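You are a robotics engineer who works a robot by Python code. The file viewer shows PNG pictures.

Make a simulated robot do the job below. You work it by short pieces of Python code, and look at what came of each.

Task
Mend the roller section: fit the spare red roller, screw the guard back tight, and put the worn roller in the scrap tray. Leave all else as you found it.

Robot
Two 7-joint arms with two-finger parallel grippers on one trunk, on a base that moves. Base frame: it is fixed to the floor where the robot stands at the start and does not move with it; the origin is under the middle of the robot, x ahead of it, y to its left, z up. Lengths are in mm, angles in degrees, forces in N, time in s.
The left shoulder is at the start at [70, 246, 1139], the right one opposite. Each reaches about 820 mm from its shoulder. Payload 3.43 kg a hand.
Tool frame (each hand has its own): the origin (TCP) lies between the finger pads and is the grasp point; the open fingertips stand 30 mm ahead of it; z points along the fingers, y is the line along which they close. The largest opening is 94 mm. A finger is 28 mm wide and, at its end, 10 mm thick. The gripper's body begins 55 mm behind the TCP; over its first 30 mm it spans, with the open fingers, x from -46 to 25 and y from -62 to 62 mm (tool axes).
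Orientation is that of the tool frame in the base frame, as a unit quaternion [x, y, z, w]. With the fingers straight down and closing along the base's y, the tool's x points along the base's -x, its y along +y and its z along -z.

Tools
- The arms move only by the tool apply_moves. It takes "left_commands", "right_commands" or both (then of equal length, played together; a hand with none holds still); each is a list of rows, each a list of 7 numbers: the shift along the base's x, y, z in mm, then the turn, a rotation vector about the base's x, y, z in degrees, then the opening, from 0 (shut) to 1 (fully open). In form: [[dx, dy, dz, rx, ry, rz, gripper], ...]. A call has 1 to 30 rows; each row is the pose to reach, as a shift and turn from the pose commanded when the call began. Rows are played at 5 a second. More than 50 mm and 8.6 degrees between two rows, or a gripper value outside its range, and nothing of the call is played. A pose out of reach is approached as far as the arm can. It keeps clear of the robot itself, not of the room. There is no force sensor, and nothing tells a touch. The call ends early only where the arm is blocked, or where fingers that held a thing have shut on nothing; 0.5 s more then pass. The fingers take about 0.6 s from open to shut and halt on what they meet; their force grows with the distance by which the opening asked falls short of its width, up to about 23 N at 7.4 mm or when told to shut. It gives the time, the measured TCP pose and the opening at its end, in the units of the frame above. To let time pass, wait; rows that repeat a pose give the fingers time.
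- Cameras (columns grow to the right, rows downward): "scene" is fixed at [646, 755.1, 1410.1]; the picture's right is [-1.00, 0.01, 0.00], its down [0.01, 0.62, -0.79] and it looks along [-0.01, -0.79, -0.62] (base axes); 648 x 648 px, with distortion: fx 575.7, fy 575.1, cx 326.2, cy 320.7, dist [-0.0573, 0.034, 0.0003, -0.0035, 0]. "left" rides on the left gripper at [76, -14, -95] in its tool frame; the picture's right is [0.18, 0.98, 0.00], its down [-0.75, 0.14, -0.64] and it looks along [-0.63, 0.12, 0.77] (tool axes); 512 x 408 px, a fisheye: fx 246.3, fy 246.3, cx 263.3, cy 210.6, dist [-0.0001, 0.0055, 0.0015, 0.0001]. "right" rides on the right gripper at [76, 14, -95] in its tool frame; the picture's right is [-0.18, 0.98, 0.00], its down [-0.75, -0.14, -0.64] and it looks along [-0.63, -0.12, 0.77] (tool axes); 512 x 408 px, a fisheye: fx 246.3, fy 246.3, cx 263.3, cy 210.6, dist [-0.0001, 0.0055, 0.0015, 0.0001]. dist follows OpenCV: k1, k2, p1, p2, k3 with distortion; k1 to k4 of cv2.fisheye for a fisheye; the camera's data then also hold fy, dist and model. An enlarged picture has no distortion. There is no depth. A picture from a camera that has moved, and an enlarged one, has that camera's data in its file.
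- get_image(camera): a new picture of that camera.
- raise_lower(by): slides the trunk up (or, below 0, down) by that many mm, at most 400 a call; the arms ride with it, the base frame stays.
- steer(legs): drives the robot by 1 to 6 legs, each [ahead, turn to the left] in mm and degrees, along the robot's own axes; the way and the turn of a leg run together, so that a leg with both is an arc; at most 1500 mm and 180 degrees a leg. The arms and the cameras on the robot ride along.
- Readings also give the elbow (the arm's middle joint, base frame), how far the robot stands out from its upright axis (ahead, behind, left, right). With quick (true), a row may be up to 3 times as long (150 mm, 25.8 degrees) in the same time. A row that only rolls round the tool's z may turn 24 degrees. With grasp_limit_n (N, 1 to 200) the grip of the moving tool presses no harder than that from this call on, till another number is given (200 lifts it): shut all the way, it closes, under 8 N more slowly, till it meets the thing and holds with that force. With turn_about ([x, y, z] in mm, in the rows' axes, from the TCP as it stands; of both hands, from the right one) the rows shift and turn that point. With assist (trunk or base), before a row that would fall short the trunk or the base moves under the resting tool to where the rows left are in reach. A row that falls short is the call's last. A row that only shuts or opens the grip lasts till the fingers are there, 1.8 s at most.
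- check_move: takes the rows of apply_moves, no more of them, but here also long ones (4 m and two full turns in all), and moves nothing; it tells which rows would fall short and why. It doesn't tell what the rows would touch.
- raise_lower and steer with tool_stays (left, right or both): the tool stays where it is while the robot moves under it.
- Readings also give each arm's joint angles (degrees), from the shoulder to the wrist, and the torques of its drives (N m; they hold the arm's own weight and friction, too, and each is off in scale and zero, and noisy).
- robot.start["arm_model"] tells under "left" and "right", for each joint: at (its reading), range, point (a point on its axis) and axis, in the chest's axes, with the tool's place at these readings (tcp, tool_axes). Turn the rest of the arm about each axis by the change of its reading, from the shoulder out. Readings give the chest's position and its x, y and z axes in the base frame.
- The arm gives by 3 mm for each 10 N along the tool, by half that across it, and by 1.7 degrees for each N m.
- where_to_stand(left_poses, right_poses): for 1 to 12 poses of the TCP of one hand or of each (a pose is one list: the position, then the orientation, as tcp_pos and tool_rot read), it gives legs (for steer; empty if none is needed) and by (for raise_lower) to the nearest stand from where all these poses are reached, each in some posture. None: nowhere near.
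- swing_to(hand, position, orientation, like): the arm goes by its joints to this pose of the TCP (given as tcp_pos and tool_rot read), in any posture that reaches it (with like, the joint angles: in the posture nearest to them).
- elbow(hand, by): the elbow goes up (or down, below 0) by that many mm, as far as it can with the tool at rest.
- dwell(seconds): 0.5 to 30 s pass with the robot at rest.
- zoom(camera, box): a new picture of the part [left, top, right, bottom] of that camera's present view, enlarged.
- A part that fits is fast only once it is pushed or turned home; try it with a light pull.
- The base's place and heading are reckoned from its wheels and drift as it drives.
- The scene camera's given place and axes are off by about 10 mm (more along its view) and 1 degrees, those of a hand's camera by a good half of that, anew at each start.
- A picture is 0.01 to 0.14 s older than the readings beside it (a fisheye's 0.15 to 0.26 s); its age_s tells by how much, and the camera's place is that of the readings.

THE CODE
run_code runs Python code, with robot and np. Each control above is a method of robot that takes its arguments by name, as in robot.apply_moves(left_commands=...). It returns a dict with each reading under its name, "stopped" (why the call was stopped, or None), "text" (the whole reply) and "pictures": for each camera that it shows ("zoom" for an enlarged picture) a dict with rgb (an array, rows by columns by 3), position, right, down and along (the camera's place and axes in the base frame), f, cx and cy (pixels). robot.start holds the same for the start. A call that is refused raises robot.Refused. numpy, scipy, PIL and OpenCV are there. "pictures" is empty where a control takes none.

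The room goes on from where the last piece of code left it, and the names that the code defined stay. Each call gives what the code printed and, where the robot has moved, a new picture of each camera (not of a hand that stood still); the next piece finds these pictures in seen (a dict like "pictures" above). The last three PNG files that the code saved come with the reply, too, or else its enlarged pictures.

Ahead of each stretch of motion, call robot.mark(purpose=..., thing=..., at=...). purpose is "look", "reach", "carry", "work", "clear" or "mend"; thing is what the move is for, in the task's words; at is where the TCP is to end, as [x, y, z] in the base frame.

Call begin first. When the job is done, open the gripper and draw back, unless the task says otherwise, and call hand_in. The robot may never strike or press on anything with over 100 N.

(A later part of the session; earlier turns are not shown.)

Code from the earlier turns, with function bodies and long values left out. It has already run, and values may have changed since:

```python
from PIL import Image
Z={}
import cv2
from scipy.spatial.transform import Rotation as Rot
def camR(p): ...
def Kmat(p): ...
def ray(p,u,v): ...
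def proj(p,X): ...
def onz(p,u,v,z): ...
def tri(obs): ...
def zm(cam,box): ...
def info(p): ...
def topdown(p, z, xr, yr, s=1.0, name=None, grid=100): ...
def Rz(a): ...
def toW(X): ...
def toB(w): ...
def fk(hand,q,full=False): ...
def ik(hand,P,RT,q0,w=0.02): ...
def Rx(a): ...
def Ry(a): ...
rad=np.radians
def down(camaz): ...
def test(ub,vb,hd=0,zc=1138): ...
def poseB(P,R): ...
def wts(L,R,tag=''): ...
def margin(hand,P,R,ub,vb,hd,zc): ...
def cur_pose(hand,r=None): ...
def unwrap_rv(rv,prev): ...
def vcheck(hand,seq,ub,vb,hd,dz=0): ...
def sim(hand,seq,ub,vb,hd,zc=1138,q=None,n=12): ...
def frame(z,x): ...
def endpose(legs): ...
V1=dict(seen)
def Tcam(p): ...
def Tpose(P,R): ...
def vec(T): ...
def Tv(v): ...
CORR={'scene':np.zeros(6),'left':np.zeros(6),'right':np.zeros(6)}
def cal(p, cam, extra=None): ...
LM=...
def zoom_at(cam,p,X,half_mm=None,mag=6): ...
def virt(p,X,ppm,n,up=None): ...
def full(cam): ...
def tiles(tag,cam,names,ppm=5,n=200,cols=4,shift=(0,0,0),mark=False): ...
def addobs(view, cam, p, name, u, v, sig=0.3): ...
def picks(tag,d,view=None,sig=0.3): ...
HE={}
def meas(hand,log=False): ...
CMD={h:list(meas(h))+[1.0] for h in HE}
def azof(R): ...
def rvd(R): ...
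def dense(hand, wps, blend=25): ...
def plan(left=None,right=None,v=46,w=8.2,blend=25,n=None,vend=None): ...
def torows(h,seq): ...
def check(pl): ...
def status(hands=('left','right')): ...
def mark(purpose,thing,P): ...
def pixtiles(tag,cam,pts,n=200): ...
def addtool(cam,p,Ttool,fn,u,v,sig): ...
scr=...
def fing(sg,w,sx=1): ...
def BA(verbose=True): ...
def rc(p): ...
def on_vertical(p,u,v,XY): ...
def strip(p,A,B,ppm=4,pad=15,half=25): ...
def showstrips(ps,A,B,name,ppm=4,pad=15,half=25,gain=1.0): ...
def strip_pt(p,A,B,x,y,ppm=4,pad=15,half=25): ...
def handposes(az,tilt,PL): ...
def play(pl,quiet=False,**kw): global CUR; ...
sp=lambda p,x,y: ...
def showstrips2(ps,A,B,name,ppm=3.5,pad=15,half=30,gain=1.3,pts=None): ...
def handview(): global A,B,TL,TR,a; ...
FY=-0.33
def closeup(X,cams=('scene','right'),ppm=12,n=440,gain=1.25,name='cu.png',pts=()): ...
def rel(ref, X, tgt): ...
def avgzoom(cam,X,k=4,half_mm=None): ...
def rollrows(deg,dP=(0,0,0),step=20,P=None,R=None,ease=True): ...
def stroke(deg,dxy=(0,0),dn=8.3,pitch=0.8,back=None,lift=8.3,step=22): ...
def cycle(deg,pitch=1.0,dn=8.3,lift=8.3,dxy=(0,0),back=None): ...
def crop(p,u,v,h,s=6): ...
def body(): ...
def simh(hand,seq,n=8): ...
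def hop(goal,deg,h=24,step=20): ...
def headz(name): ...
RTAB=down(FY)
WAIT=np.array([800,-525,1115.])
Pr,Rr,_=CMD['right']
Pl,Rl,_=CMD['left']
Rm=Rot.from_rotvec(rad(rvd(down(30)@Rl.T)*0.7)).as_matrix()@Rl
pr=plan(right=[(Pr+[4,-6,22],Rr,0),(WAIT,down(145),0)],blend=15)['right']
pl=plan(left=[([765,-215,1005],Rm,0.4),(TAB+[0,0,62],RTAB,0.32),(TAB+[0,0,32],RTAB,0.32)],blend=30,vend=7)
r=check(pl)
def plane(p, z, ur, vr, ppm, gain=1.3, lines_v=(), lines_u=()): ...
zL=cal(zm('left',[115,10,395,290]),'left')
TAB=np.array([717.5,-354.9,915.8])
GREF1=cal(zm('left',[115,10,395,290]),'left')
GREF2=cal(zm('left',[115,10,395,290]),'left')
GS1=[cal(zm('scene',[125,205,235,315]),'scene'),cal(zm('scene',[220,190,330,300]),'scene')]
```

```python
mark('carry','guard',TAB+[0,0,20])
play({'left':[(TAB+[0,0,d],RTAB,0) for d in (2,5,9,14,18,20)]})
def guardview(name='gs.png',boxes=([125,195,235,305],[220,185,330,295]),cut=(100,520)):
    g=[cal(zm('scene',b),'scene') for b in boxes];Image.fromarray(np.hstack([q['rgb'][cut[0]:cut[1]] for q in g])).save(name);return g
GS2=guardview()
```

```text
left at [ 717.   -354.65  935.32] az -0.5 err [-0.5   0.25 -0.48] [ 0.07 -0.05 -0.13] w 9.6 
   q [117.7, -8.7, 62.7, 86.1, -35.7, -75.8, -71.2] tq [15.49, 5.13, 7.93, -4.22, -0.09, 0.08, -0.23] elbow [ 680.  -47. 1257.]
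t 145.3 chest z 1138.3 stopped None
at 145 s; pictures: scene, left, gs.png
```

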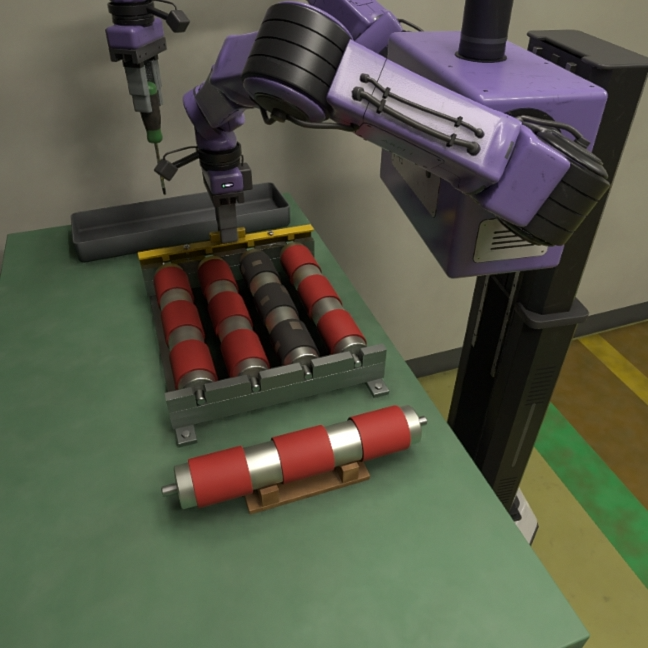

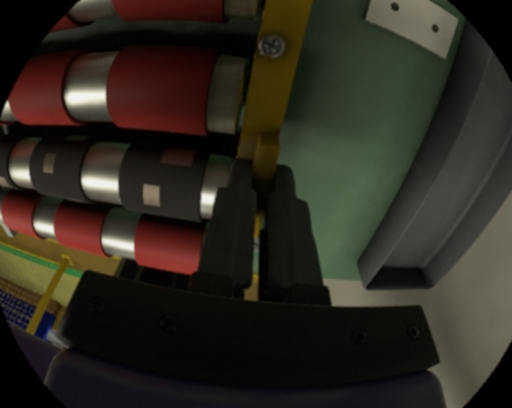

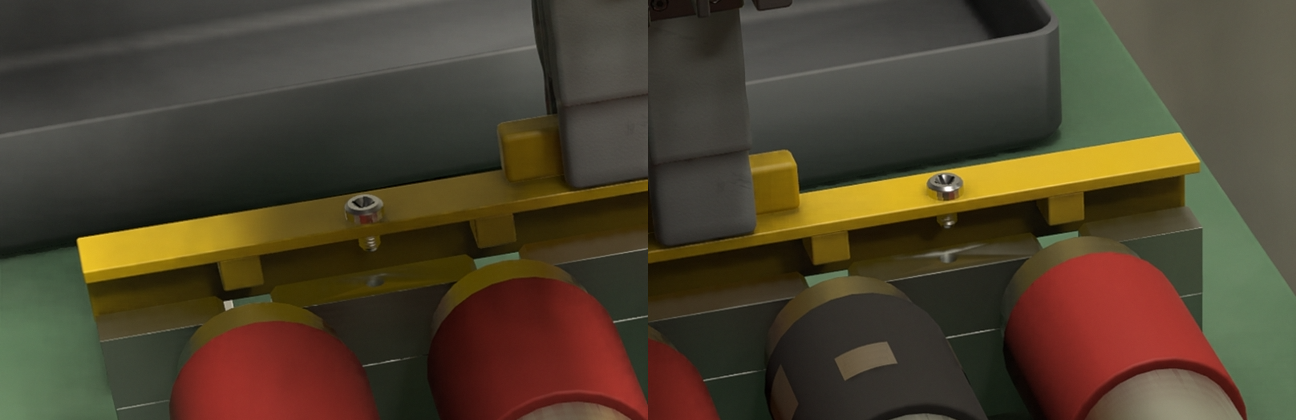

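```python
def vplane(p,v0,ur,zr,ppm,gain=1.4,lines_z=(),lines_u=(),slope=rad(FY),uref=716):
    # upright plane along u, seen from +v: right = -u, up = +z
    us=np.arange(ur[1],ur[0],-1/ppm);zs=np.arange(zr[1],zr[0],-1/ppm);U,Zz=np.meshgrid(us,zs)
    uv=proj(p,np.c_[U.ravel(),v0+slope*(U.ravel()-uref),Zz.ravel()]).astype(np.float32)
    im=cv2.remap(np.ascontiguousarray(p['rgb']),uv[:,0].reshape(U.shape),uv[:,1].reshape(U.shape),cv2.INTER_CUBIC)
    im=np.clip(255*(im/255.)**(1/gain),0,255).astype(np.uint8)
    for z in lines_z: im[int(round((zr[1]-z)*ppm)),::6]=(255,0,255)
    for u in lines_u: im[::6,int(round((ur[1]-u)*ppm))]=(255,0,255)
    im[0]=255;return im
Image.fromarray(np.vstack([vplane(GS2[0],-341.8,(740,875),(870,920),8,lines_z=(879.7,)),vplane(GS2[1],-341.8,(560,695),(870,920),8,lines_z=(879.7,))])).save('pl.png')
zR2=zm('right',[325,0,410,85])
```

```text
at 145 s; pictures: pl.png
```

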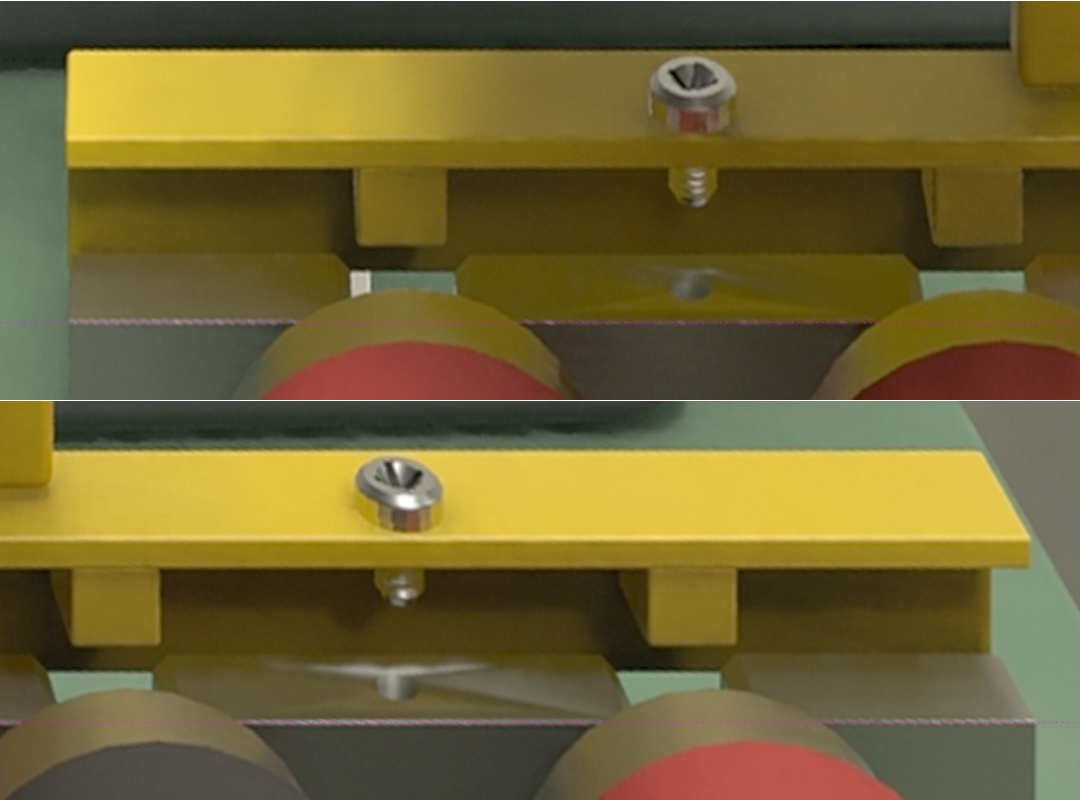

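```python
s3=cal(Z['s3'],'scene');pL1=cal(V1['left'],'left');pR1=cal(V1['right'],'right')
print('spare far',tri([(s3,28,403),(pL1,331,117)]),'near',tri([(s3,616,246),(pR1,468,32)]))
GP=np.array([770,215,862.5]);
for az in (0,15):
    RG=Rz(rad(az))@Rx(rad(-38.7))@down(0)
    wps=[(TAB+[0,12,66],RTAB,0),([745,20,985],down(az*0.6),0),(GP+[0,0,60],RG,0),(GP,RG,0)]
    simh('left',[(str(i),w[0],w[1]) for i,w in enumerate(wps)]+[('up',GP+[0,0,110],RG),('worn',[680,-192,960],down(90))]);pl=plan(left=wps,blend=45,v=40,w=6,vend=4);r=check(pl)
```

```text
spare far (array([890.84,  88.63, 857.91]), [0.03, 0.03]) near (array([564.47,  92.37, 857.4 ]), [0.48, 0.48])
left 0 [122.  -5.  66.  89. -31. -80. -71.] err 0.0 min|j6| 76 turn 0 elbow [ 675.  -28. 1282.] wrist [ 717. -343. 1172.]
left 1 [143.  67.  41. 132. -47. -95. -89.] err 0.0 min|j6| 76 turn 0 elbow [ 567.  299. 1229.] wrist [ 745.   20. 1175.]
left 2 [ 146.  114.   40.  102.  -33. -113. -135.] err 0.0 min|j6| 97 turn 39 elbow [ 435.  330. 1042.] wrist [ 770.  334. 1071.]
left 3 [ 150.  117.   30.   99.  -41. -107. -144.] err 0.0 min|j6| 107 turn 0 elbow [ 435.  322. 1022.] wrist [ 770.  334. 1011.]
left up [ 144.  111.   47.  103.  -26. -119. -128.] err 0.0 min|j6| 109 turn 0 elbow [ 440.  335. 1057.] wrist [ 770.  334. 1121.]
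left worn [131.  21.  58. 124. -44. -70.  22.] err 0.0 min|j6| 69 turn 96 elbow [ 668.  104. 1308.] wrist [ 680. -192. 1150.]
21 rows: every row is in reach
left 0 [122.  -5.  66.  89. -31. -80. -71.] err 0.0 min|j6| 76 turn 0 elbow [ 675.  -28. 1282.] wrist [ 717. -343. 1172.]
left 1 [146.  66.  38. 132. -46. -93. -81.] err 0.0 min|j6| 76 turn 9 elbow [ 566.  297. 1238.] wrist [ 745.   20. 1175.]
left 2 [ 148.  125.   43.  109.  -43. -111. -122.] err 0.0 min|j6| 96 turn 39 elbow [ 411.  311. 1002.] wrist [ 739.  330. 1071.]
left 3 [ 151.  130.   36.  105.  -51. -107. -130.] err 0.0 min|j6| 107 turn 0 elbow [407. 296. 977.] wrist [ 739.  330. 1011.]
left up [ 146.  120.   50.  110.  -36. -115. -116.] err 0.0 min|j6| 108 turn 0 elbow [ 418.  322. 1023.] wrist [ 739.  330. 1121.]
left worn [130.  21.  59. 124. -44. -70.  22.] err 1.0 min|j6| 70 turn 83 elbow [ 669.  105. 1307.] wrist [ 680. -192. 1150.]
21 rows: every row is in reach
at 145 s; pictures: scene
```

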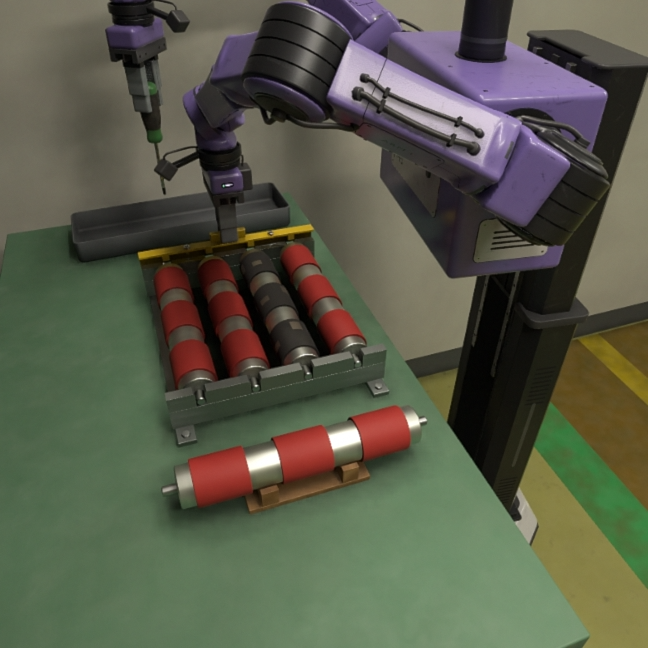

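```python
GP=np.array([780,212,862.5]);RG=Rz(rad(5))@Rx(rad(-38.7))@down(0)
wps=[(TAB+[0,10,70],RTAB,0),([765,20,990],down(3),0),(GP+[0,0,85],RG,0),(GP,RG,0)]
pl=plan(left=wps,blend=45,v=40,w=6,vend=4)
for P,R,g in pl['left']: print(np.round(P+R@[0,3,58.3]),end='')
r=check(pl)
low=[P+R@[0,3,58.3] for P,R,g in pl['left']];okk=all(p[2]>905 for p in low if -345<p[1]<135)
if okk and 'short' not in r['text']:
    mark('carry','guard',GP);play(pl);GW=wps
    zm('scene',[90,480,250,640]);zm('left',[170,0,370,200])
```

```text
[ 717. -353.  900.][ 720. -327.  925.][ 725. -287.  928.][ 731. -248.  929.][ 736. -208.  929.][ 741. -168.  930.][ 746. -129.  930.][751. -89. 930.][756. -50. 931.][762. -10. 931.][766.  24. 928.][769.  48. 924.][772.  72. 919.][774.  96. 914.][777. 120. 910.][780. 144. 907.][782. 161. 898.][783. 173. 865.][783. 173. 838.][783. 173. 825.][783. 173. 819.]21 rows: every row is in reach
left at [778.53 212.87 863.3 ] az 4.9 err [-1.47  0.87  0.8 ] [ 0.03 -0.11 -0.11] w 9.6 
   q [149.7, 117.4, 29.6, 99.4, -43.2, -102.7, -141.5] tq [5.94, -12.0, 8.1, 3.15, 0.32, 0.48, -0.24] elbow [ 431.  323. 1016.]
t 149.8 chest z 1139.3 stopped None
at 150 s; pictures: scene, left, 422_zoom.png, 423_zoom.png
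```

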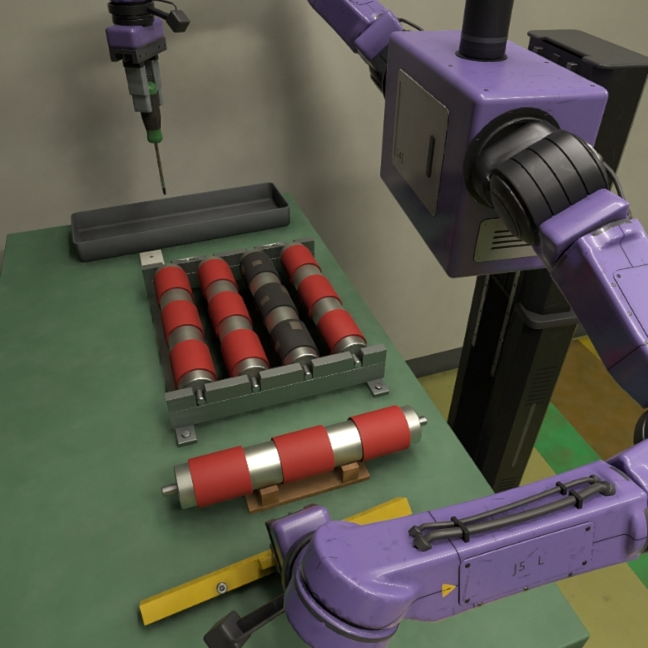

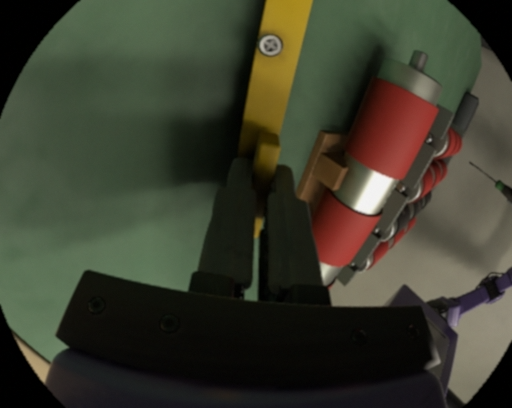

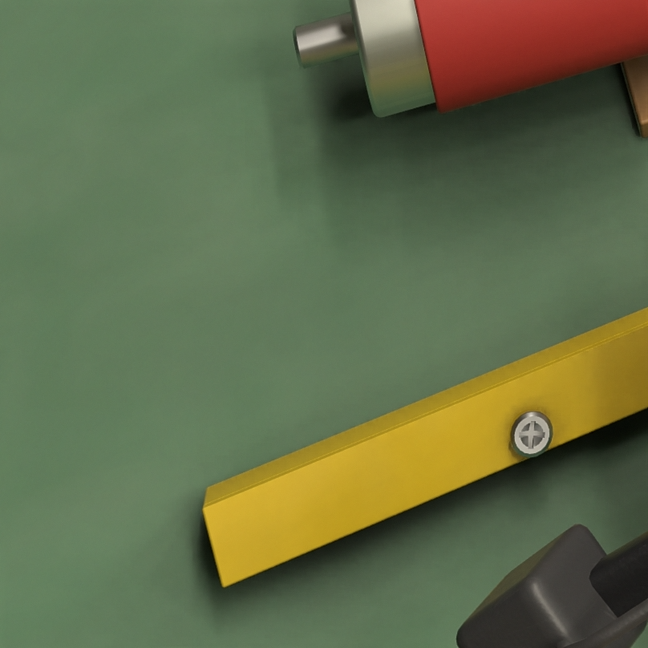

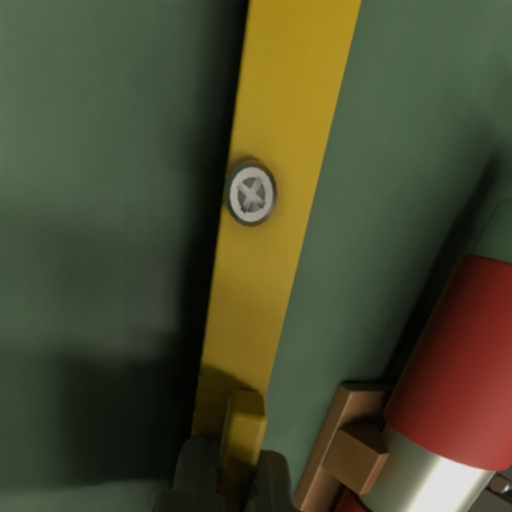

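```python
GP_MEAS=meas('left');g0=cal(zm('scene',[130,530,240,640]),'scene');GL0=cal(zm('left',[170,0,370,200]),'left')
mark('clear','guard',GP)
play({'left':[(GP,RG,0.19)]})
g1=cal(zm('scene',[130,530,240,640]),'scene');GL1=cal(zm('left',[170,0,370,200]),'left')
Image.fromarray(np.vstack([np.hstack([cv2.resize(g0['rgb'],(512,512)),cv2.resize(g1['rgb'],(512,512))])[150:],np.hstack([GL0['rgb'],GL1['rgb']])[120:]])).save('cmp.png')
```

```text
left at [779.68 212.44 862.55] az 4.9 err [-0.32  0.44  0.05] [-0.11 -0.06 -0.15] w 17.6 
   q [149.8, 117.5, 29.4, 99.2, -43.3, -102.6, -141.7] tq [6.37, -12.62, 8.66, 3.26, 0.45, 0.53, -0.22] elbow [ 431.  323. 1016.]
t 150.4 chest z 1139.2 stopped None
at 150 s; pictures: scene, left, cmp.png
```

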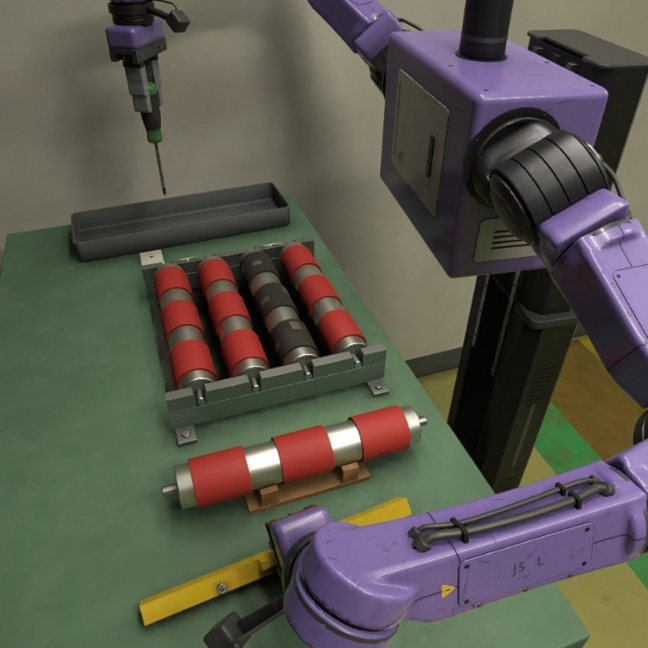

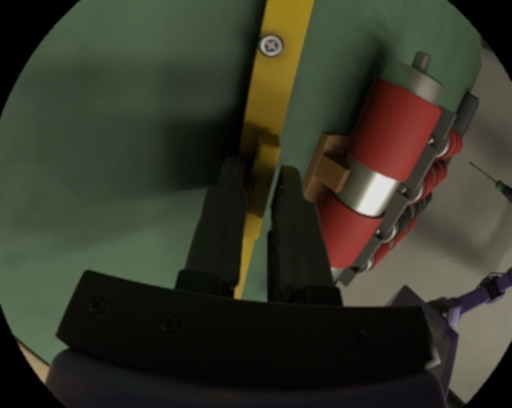

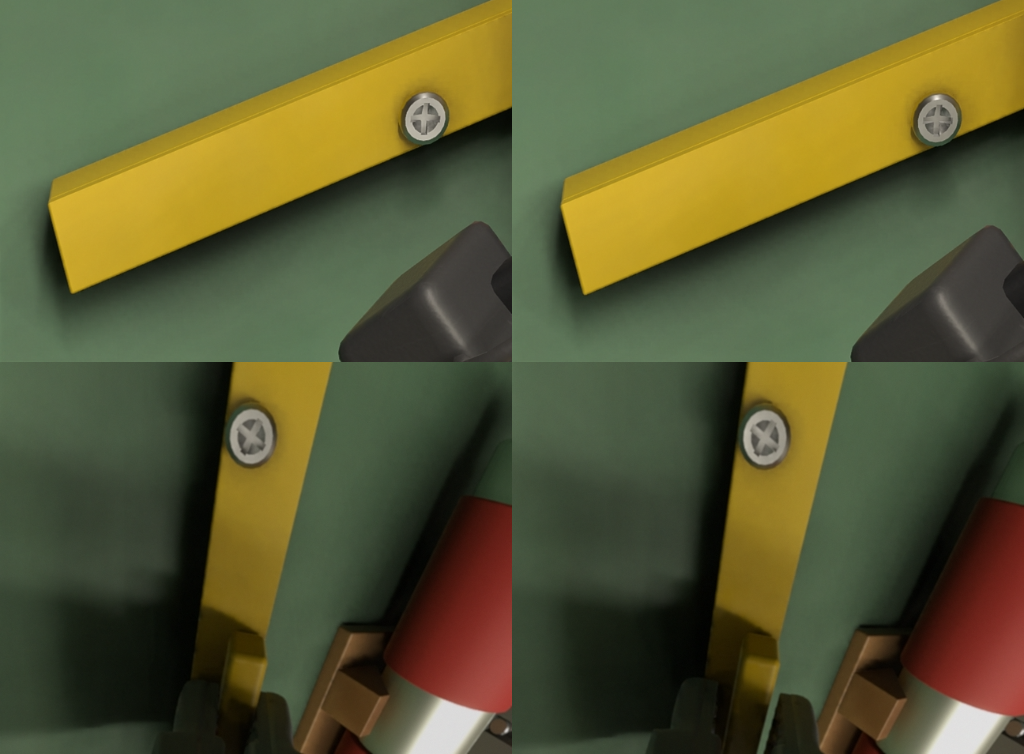

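```python
WORN=np.array([680.5,-191.3,878.]);RROL=down(90+FY)
wps=[(GP-RG[:,2]*30,RG,0.25),([730,30,975],Rot.from_rotvec(rad(rvd(RROL@RG.T)*0.55)).as_matrix()@RG,0.5),(WORN+[0,0,80],RROL,0.66),(WORN+[0,0,55],RROL,0.66)]
pl=plan(left=wps,blend=20,vend=8);r=check(pl)
if 'short' not in r['text']:
    mark('reach','worn roller',WORN+[0,0,55]);play(pl)
    pL=full('left');zL=cal(zm('left',[110,10,410,310]),'left')
```

```text
14 rows: every row is in reach
left at [ 679.6  -191.88  932.93] az 89.7 err [-0.9  -0.58 -0.07] [-0.08 -0.1   0.05] w 61.2 
   q [125.8, 20.4, 57.7, 124.3, -50.3, -68.4, 24.6] tq [12.08, 1.81, 6.72, -2.42, -0.19, 0.25, -0.24] elbow [ 681.  101. 1289.]
t 153.8 chest z 1139.1 stopped None
at 154 s; pictures: scene, left, 437_zoom.png
```

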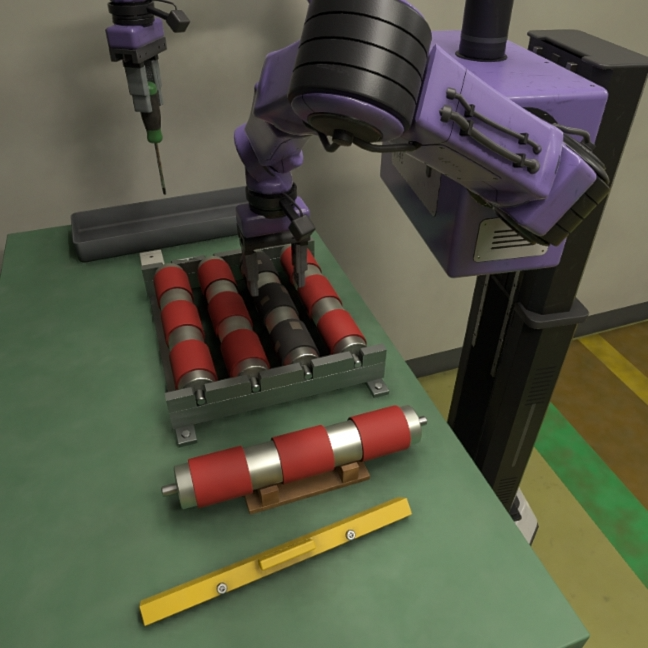

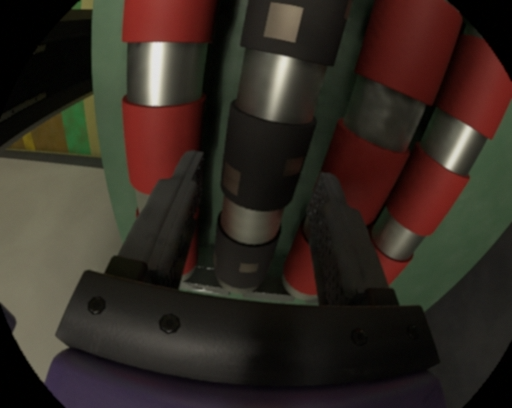

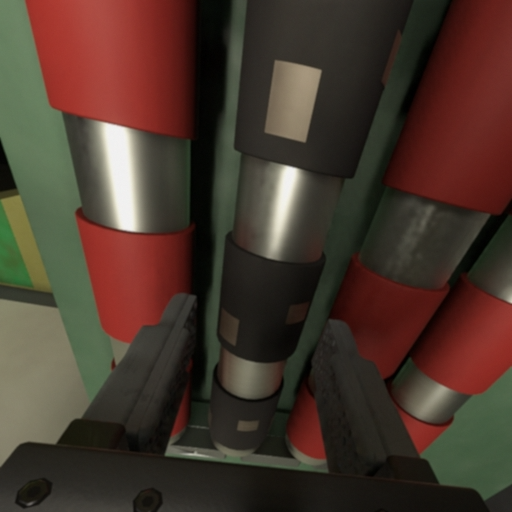

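```python
ROLL_REF=zL
im=plane(zL,862,(620,740),(-370,-90),3.5,lines_u=(680.5-27,680.5+27),lines_v=(-191.3,));Image.fromarray(np.rot90(im)).save('pl.png')
print(zL['position'])
s3=cal(zm('scene',[150,380,440,530]),'scene')
showstrips2([s3],np.array([564.5,92.4,857.6]),np.array([890.8,88.6,857.6]),'st.png',ppm=3,pad=8,half=36,gain=1.1)
SL0=[cal(zm('scene',[255,305,365,415]),'scene'),cal(zm('scene',[200,200,310,310]),'scene')]
Image.fromarray(np.hstack([q['rgb'][150:520] for q in SL0])).save('gs.png')
```

```text
[ 668.62 -116.74 1016.94]
down in strip = [ 0.01  0.79 -0.61]
at 154 s; pictures: pl.png, st.png, gs.png
```

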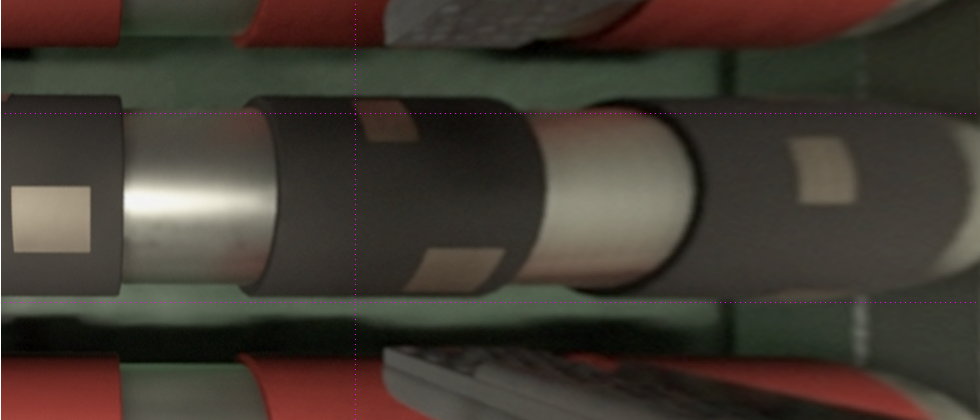

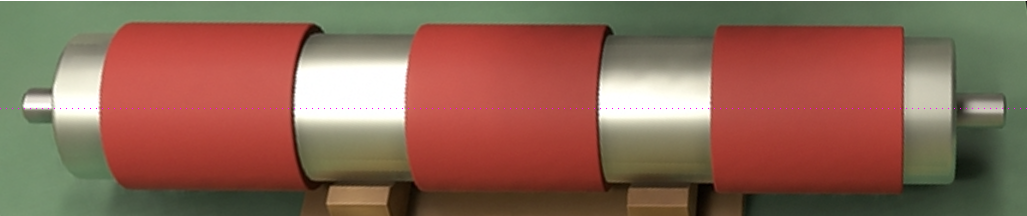

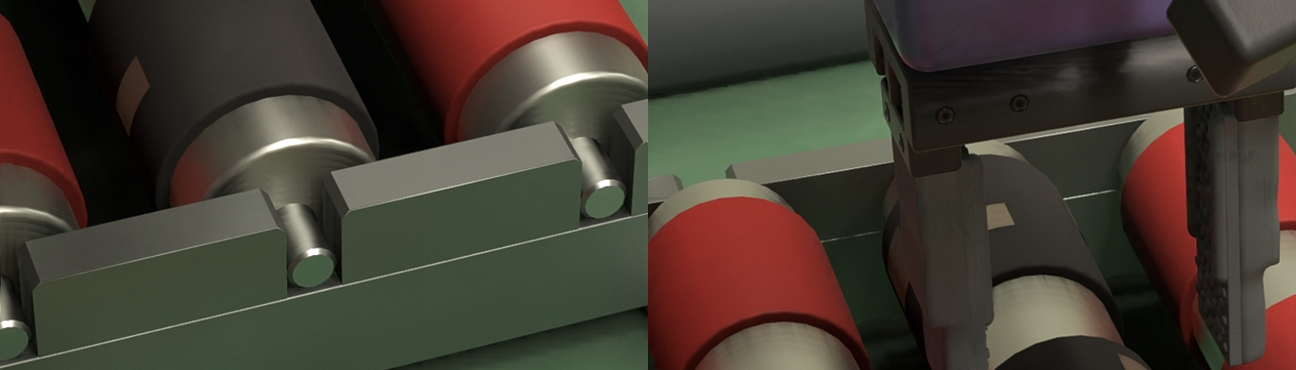

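```python
Tt=Tpose(*meas('left'))
for k,uv in (('d',(945-648,116+150)),('c',(1019-648,103+150))):
    X=(Tt@np.r_[scr[k](LM),1])[:3];o,d=ray(SL0[1],*uv);print('hand off (at same v)',o+d*(X[1]-o[1])/d[1]-X)
o,d=ray(SL0[0],312,270+150);print('stub',o+d*(-27.8-o[1])/d[1]);
for uv in ((288,297),(342,283)): o,d=ray(SL0[0],uv[0],uv[1]+150);print('slot',o+d*(-26.6-o[1])/d[1])
```

```text
hand off (at same v) [-2.25  0.   -1.39]
hand off (at same v) [-2.19 -0.   -1.19]
stub [681.47 -27.8  862.88]
slot [687.74 -26.6  857.4 ]
slot [674.63 -26.6  857.69]
at 154 s; pictures: none, as the robot has not moved
```

```python
WORN=np.array([683.9,-191.7,879.])
mark('reach','worn roller',WORN)
play(plan(left=[(WORN+[0,0,40],RROL,0.66),(WORN,RROL,0.66)],vend=6,v=20,blend=5))
zL=cal(zm('left',[110,10,410,310]),'left')
im=plane(zL,862,(620,740),(-300,-90),3.5,lines_u=(683.3-28,683.3+28),lines_v=(-191.3,));Image.fromarray(np.rot90(im)).save('pl.png')
```

```text
left at [ 683.5  -193.26  879.37] az 89.7 err [-0.4  -1.56  0.37] [-0.04 -0.07  0.05] w 61.2 
   q [119.8, 17.0, 53.2, 122.2, -59.8, -62.5, 25.8] tq [12.41, 0.7, 6.61, -1.8, -0.17, 0.24, -0.16] elbow [ 695.   81. 1262.]
t 155.1 chest z 1138.1 stopped None
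at 155 s; pictures: scene, left, pl.png
```

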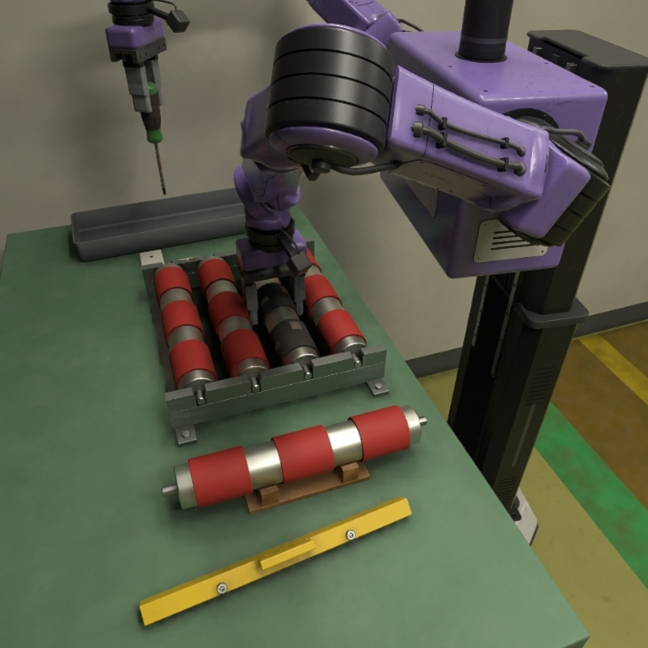

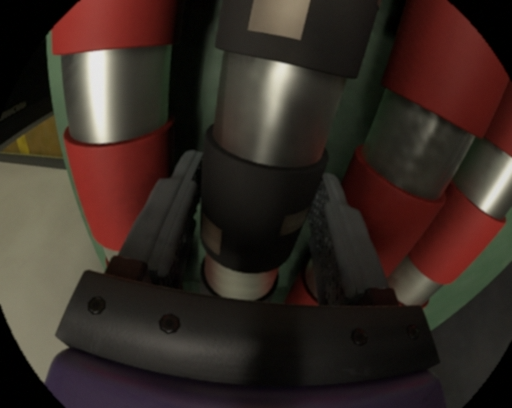

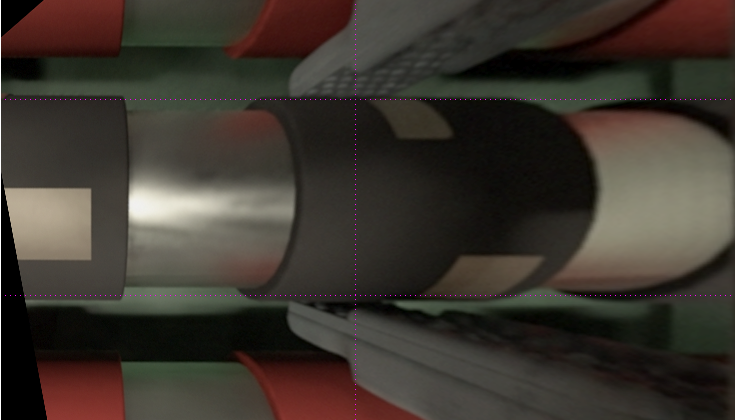

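```python
play({'left':[(WORN,RROL,0)]});WORN_MEAS=meas('left');WL0=cal(zm('left',[110,10,410,310]),'left');WS0=cal(zm('scene',[215,215,345,345]),'scene')
mark('carry','worn roller',WORN+[0,0,32])
play({'left':[(WORN+[0,0,d],RROL,0) for d in (3,9,18,27,32)]});WORN_UP_MEAS=meas('left')
WL1=cal(zm('left',[110,10,410,310]),'left')
WS1=[cal(zm('scene',[255,295,365,405]),'scene'),cal(zm('scene',[200,200,310,310]),'scene')]
Image.fromarray(np.hstack([WL0['rgb'],WL1['rgb']])).save('cmp.png');Image.fromarray(WS1[0]['rgb']).save('gs.png')
```

```text
left at [ 682.92 -193.35  879.18] az 89.7 err [-0.98 -1.65  0.18] [-0.06 -0.01  0.03] w 55.6 
   q [119.8, 17.0, 53.2, 122.2, -59.7, -62.5, 25.8] tq [13.12, 0.77, 7.04, -2.16, -0.07, 0.08, -0.19] elbow [ 695.   81. 1262.]
t 156.1 chest z 1138.1 stopped None
left at [ 682.48 -192.33  911.74] az 89.6 err [-1.42 -0.63  0.74] [-0.12  0.06 -0.03] w 55.6 
   q [123.9, 18.9, 55.3, 123.3, -53.8, -65.3, 24.1] tq [14.65, 2.41, 8.5, -2.64, -0.03, 0.1, -0.23] elbow [ 687.   93. 1280.]
t 157.7 chest z 1138.1 stopped None
at 158 s; pictures: scene, left, cmp.png, gs.png
```

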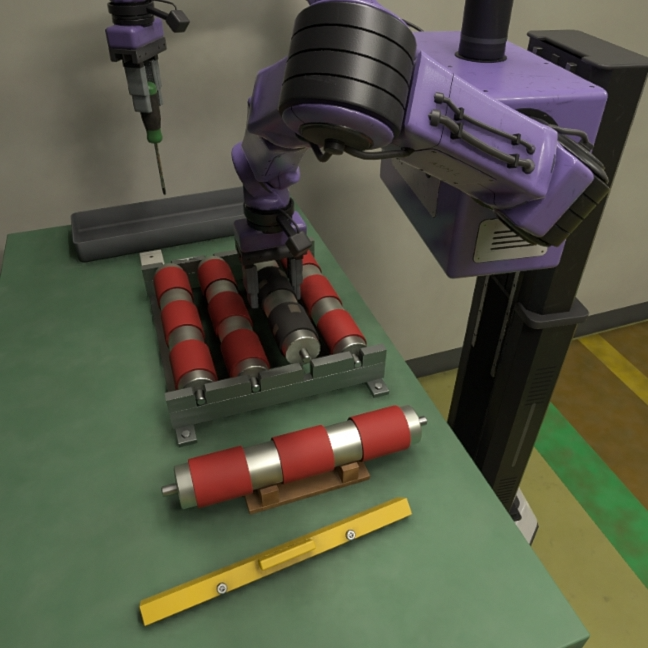

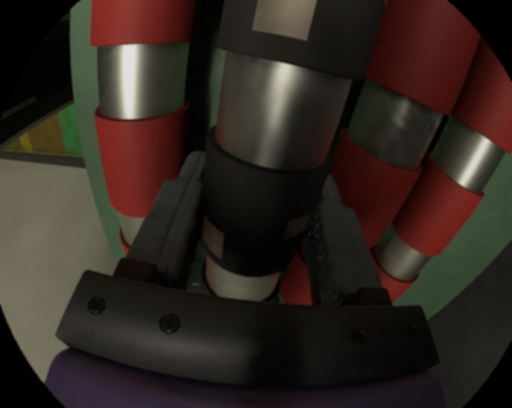

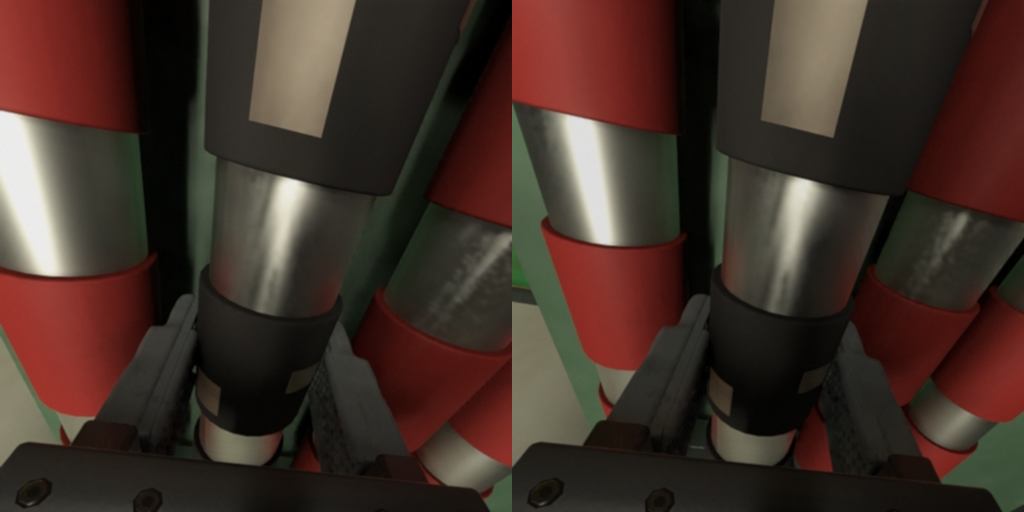

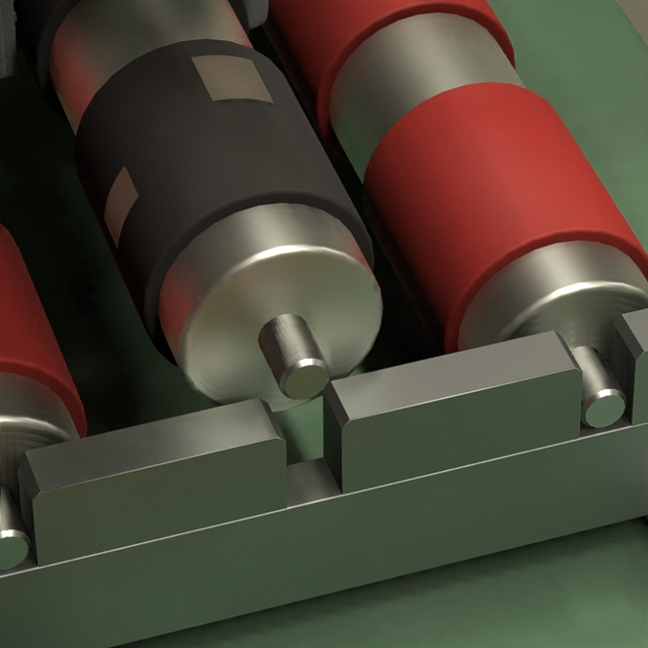

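```python
PARK=np.array([930,-222,861.5])
pl=plan(left=[(WORN+[4,0,80],RROL,0),(PARK+[-4,0,96],RROL,0),(PARK,RROL,0)],blend=25,v=36,vend=4)
print([np.round(p[[0,2]]) for p,_,_ in pl['left']]);r=check(pl)
if 'short' not in r['text']:
    mark('carry','worn roller',PARK);play(pl)
    k0=cal(zm('scene',[50,270,190,410]),'scene')
    mark('clear','worn roller',PARK)
    play({'left':[(PARK,RROL,0.72)]})
    k1=cal(zm('scene',[50,270,190,410]),'scene');Image.fromarray(np.hstack([k0['rgb'],k1['rgb']])).save('cmp.png')
```

```text
[array([686., 932.]), array([703., 958.]), array([737., 959.]), array([770., 958.]), array([804., 958.]), array([838., 958.]), array([871., 958.]), array([905., 957.]), array([927., 936.]), array([928., 902.]), array([929., 879.]), array([930., 868.]), array([930., 862.])]
13 rows: every row is in reach
left at [ 930.06 -220.19  863.81] az 89.6 err [0.06 1.81 2.31] [-0.07 -0.06 -0.09] w 55.6 
   q [98.4, 5.8, 58.0, 59.4, -42.5, -80.8, -13.0] tq [19.13, -0.55, 6.49, -2.23, 0.14, 0.06, -0.23] elbow [ 723.   22. 1166.]
t 160.8 chest z 1138.0 stopped None
left at [ 929.5  -220.89  860.94] az 89.8 err [-0.5   1.11 -0.56] [-0.1  -0.05  0.08] w 67.8 
   q [98.3, 5.8, 57.8, 59.5, -42.5, -80.5, -13.0] tq [19.15, 0.13, 6.64, -3.15, -0.12, 0.17, -0.22] elbow [ 725.   21. 1161.]
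t 161.4 chest z 1137.8 stopped None
at 161 s; pictures: scene, left, cmp.png
```

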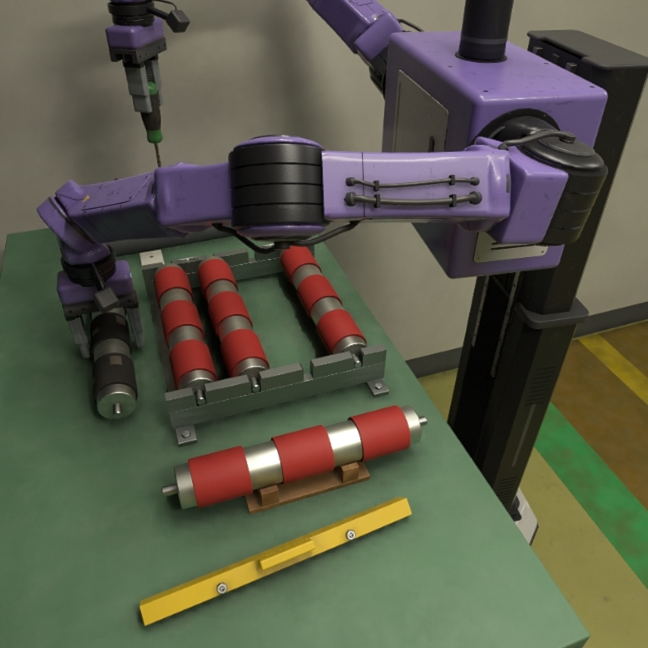

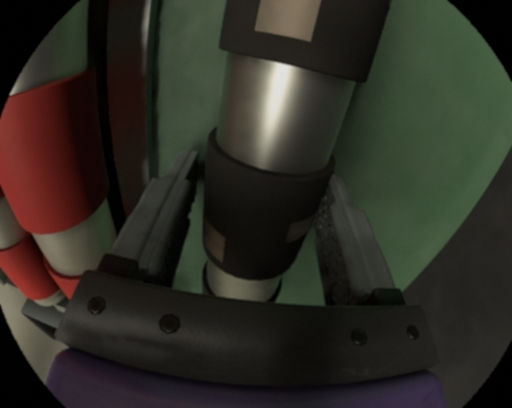

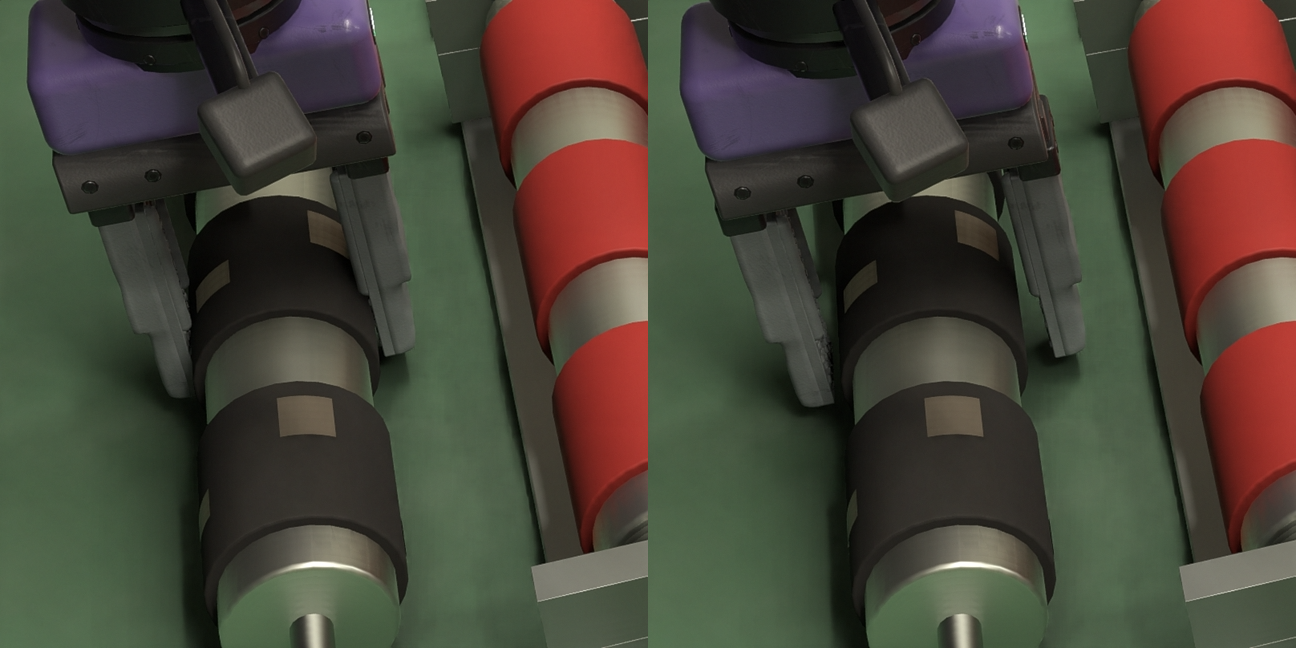

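```python
SP=np.array([728.0,90.0,874.5]);RSP=down(-0.66)
wps=[(PARK+[0,0,75],RROL,0.72),(SP+[20,-25,78],down(8),0.75),(SP+[0,0,52],RSP,0.75)]
simh('left',[(str(i),w[0],w[1]) for i,w in enumerate(wps)]+[('g',SP,RSP)])
pl=plan(left=wps,blend=22,vend=8);r=check(pl)
if 'short' not in r['text']:
    mark('reach','spare red roller',SP+[0,0,52]);play(pl)
    pL=full('left');zL=cal(zm('left',[110,10,410,310]),'left')
    Image.fromarray(np.vstack([plane(q,857.6,(550,850),(50,130),3.5,lines_v=(90.5-28,90.5+28),lines_u=(727.6,727.6+68)) for q in (zL,)])).save('pl.png');print(zL['position'])
```

```text
left 0 [106.   7.  60.  62. -36. -89. -10.] err 0.0 min|j6| 81 turn 0 elbow [ 719.   28. 1203.] wrist [ 930. -222. 1126.]
left 1 [ 119.   82.   61.  132.  -54. -106.  -82.] err 0.0 min|j6| 86 turn 82 elbow [ 539.  327. 1157.] wrist [ 748.   65. 1142.]
left 2 [ 116.   90.   59.  135.  -60. -105.  -94.] err 0.0 min|j6| 105 turn 9 elbow [ 503.  339. 1135.] wrist [ 728.   90. 1117.]
left g [111.  89.  54. 134. -71. -95. -98.] err 0.0 min|j6| 95 turn 0 elbow [ 511.  337. 1133.] wrist [ 728.   90. 1065.]
15 rows: every row is in reach
left at [726.21  88.69 928.73] az -0.7 err [-1.79 -1.31  2.23] [-0.09  0.08 -0.04] w 70.7 
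   q [119.1, 90.5, 57.2, 135.8, -59.1, -106.0, -93.9] tq [7.02, -4.45, 7.67, 0.77, -0.22, 0.24, -0.24] elbow [ 504.  337. 1134.]
t 165.0 chest z 1138.0 stopped None
[ 801.43   99.09 1012.74]
at 165 s; pictures: scene, left, pl.png
```

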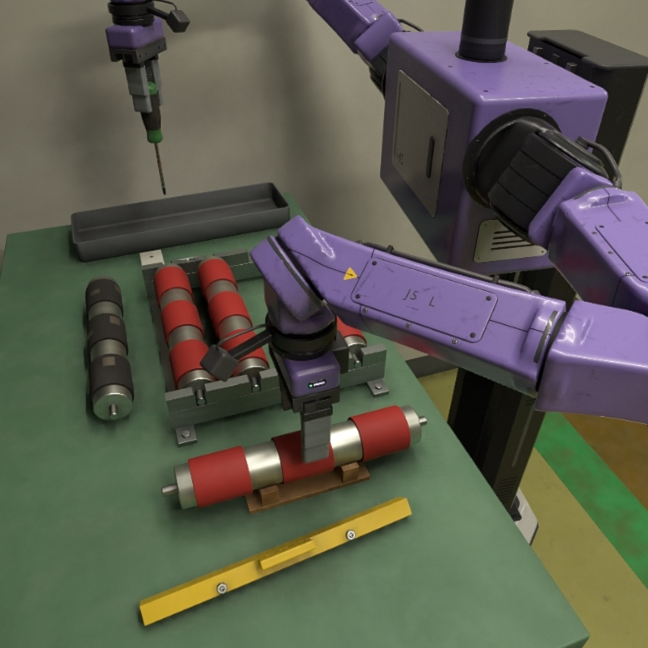

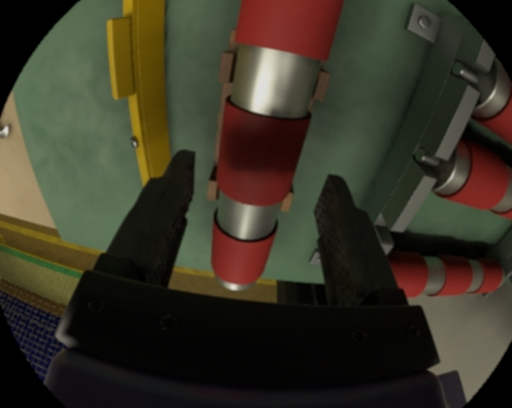

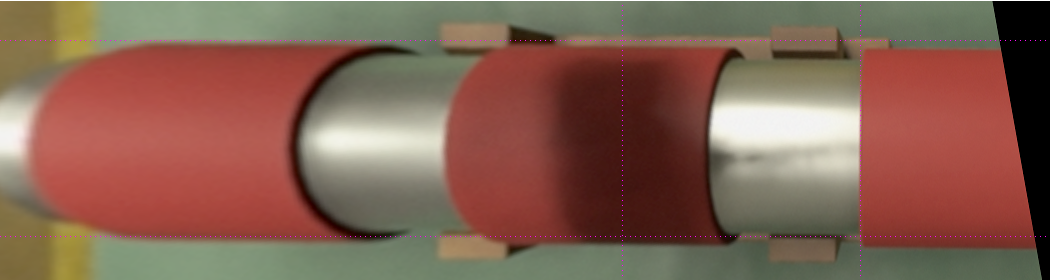

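```python
SP=np.array([730.4,90.0,873.5])
mark('reach','spare red roller',SP)
pl=plan(left=[(SP,RSP,0.7)],vend=6);pl['left'].append((SP,RSP,0));play(pl)
SL1=cal(zm('left',[110,10,410,310]),'left')
def toolplane(p,z,xr,yr,ppm,**kw):
    q=dict(p);T=HE[p['cam']]@Tv(CORR[p['cam']]);q['position']=T[:3,3];q['right'],q['down'],q['along']=T[:3,:3].T
    return plane(q,z,xr,yr,ppm,**kw)
Image.fromarray(np.vstack([toolplane(q,16,(-120,110),(-36,36),4.5,lines_u=(68,),lines_v=(-28,0,28)) for q in (WL1,SL1)])).save('pl.png')
```

```text
left at [728.79  89.22 872.3 ] az -0.7 err [-1.61 -0.78 -1.2 ] [-0.15  0.05 -0.06] w 55.6 
   q [113.8, 88.1, 51.2, 133.4, -71.3, -94.1, -98.6] tq [7.73, -3.63, 7.63, 0.34, -0.56, -0.24, -0.24] elbow [ 511.  340. 1135.]
t 167.1 chest z 1138.0 stopped None
at 167 s; pictures: scene, left, pl.png
```

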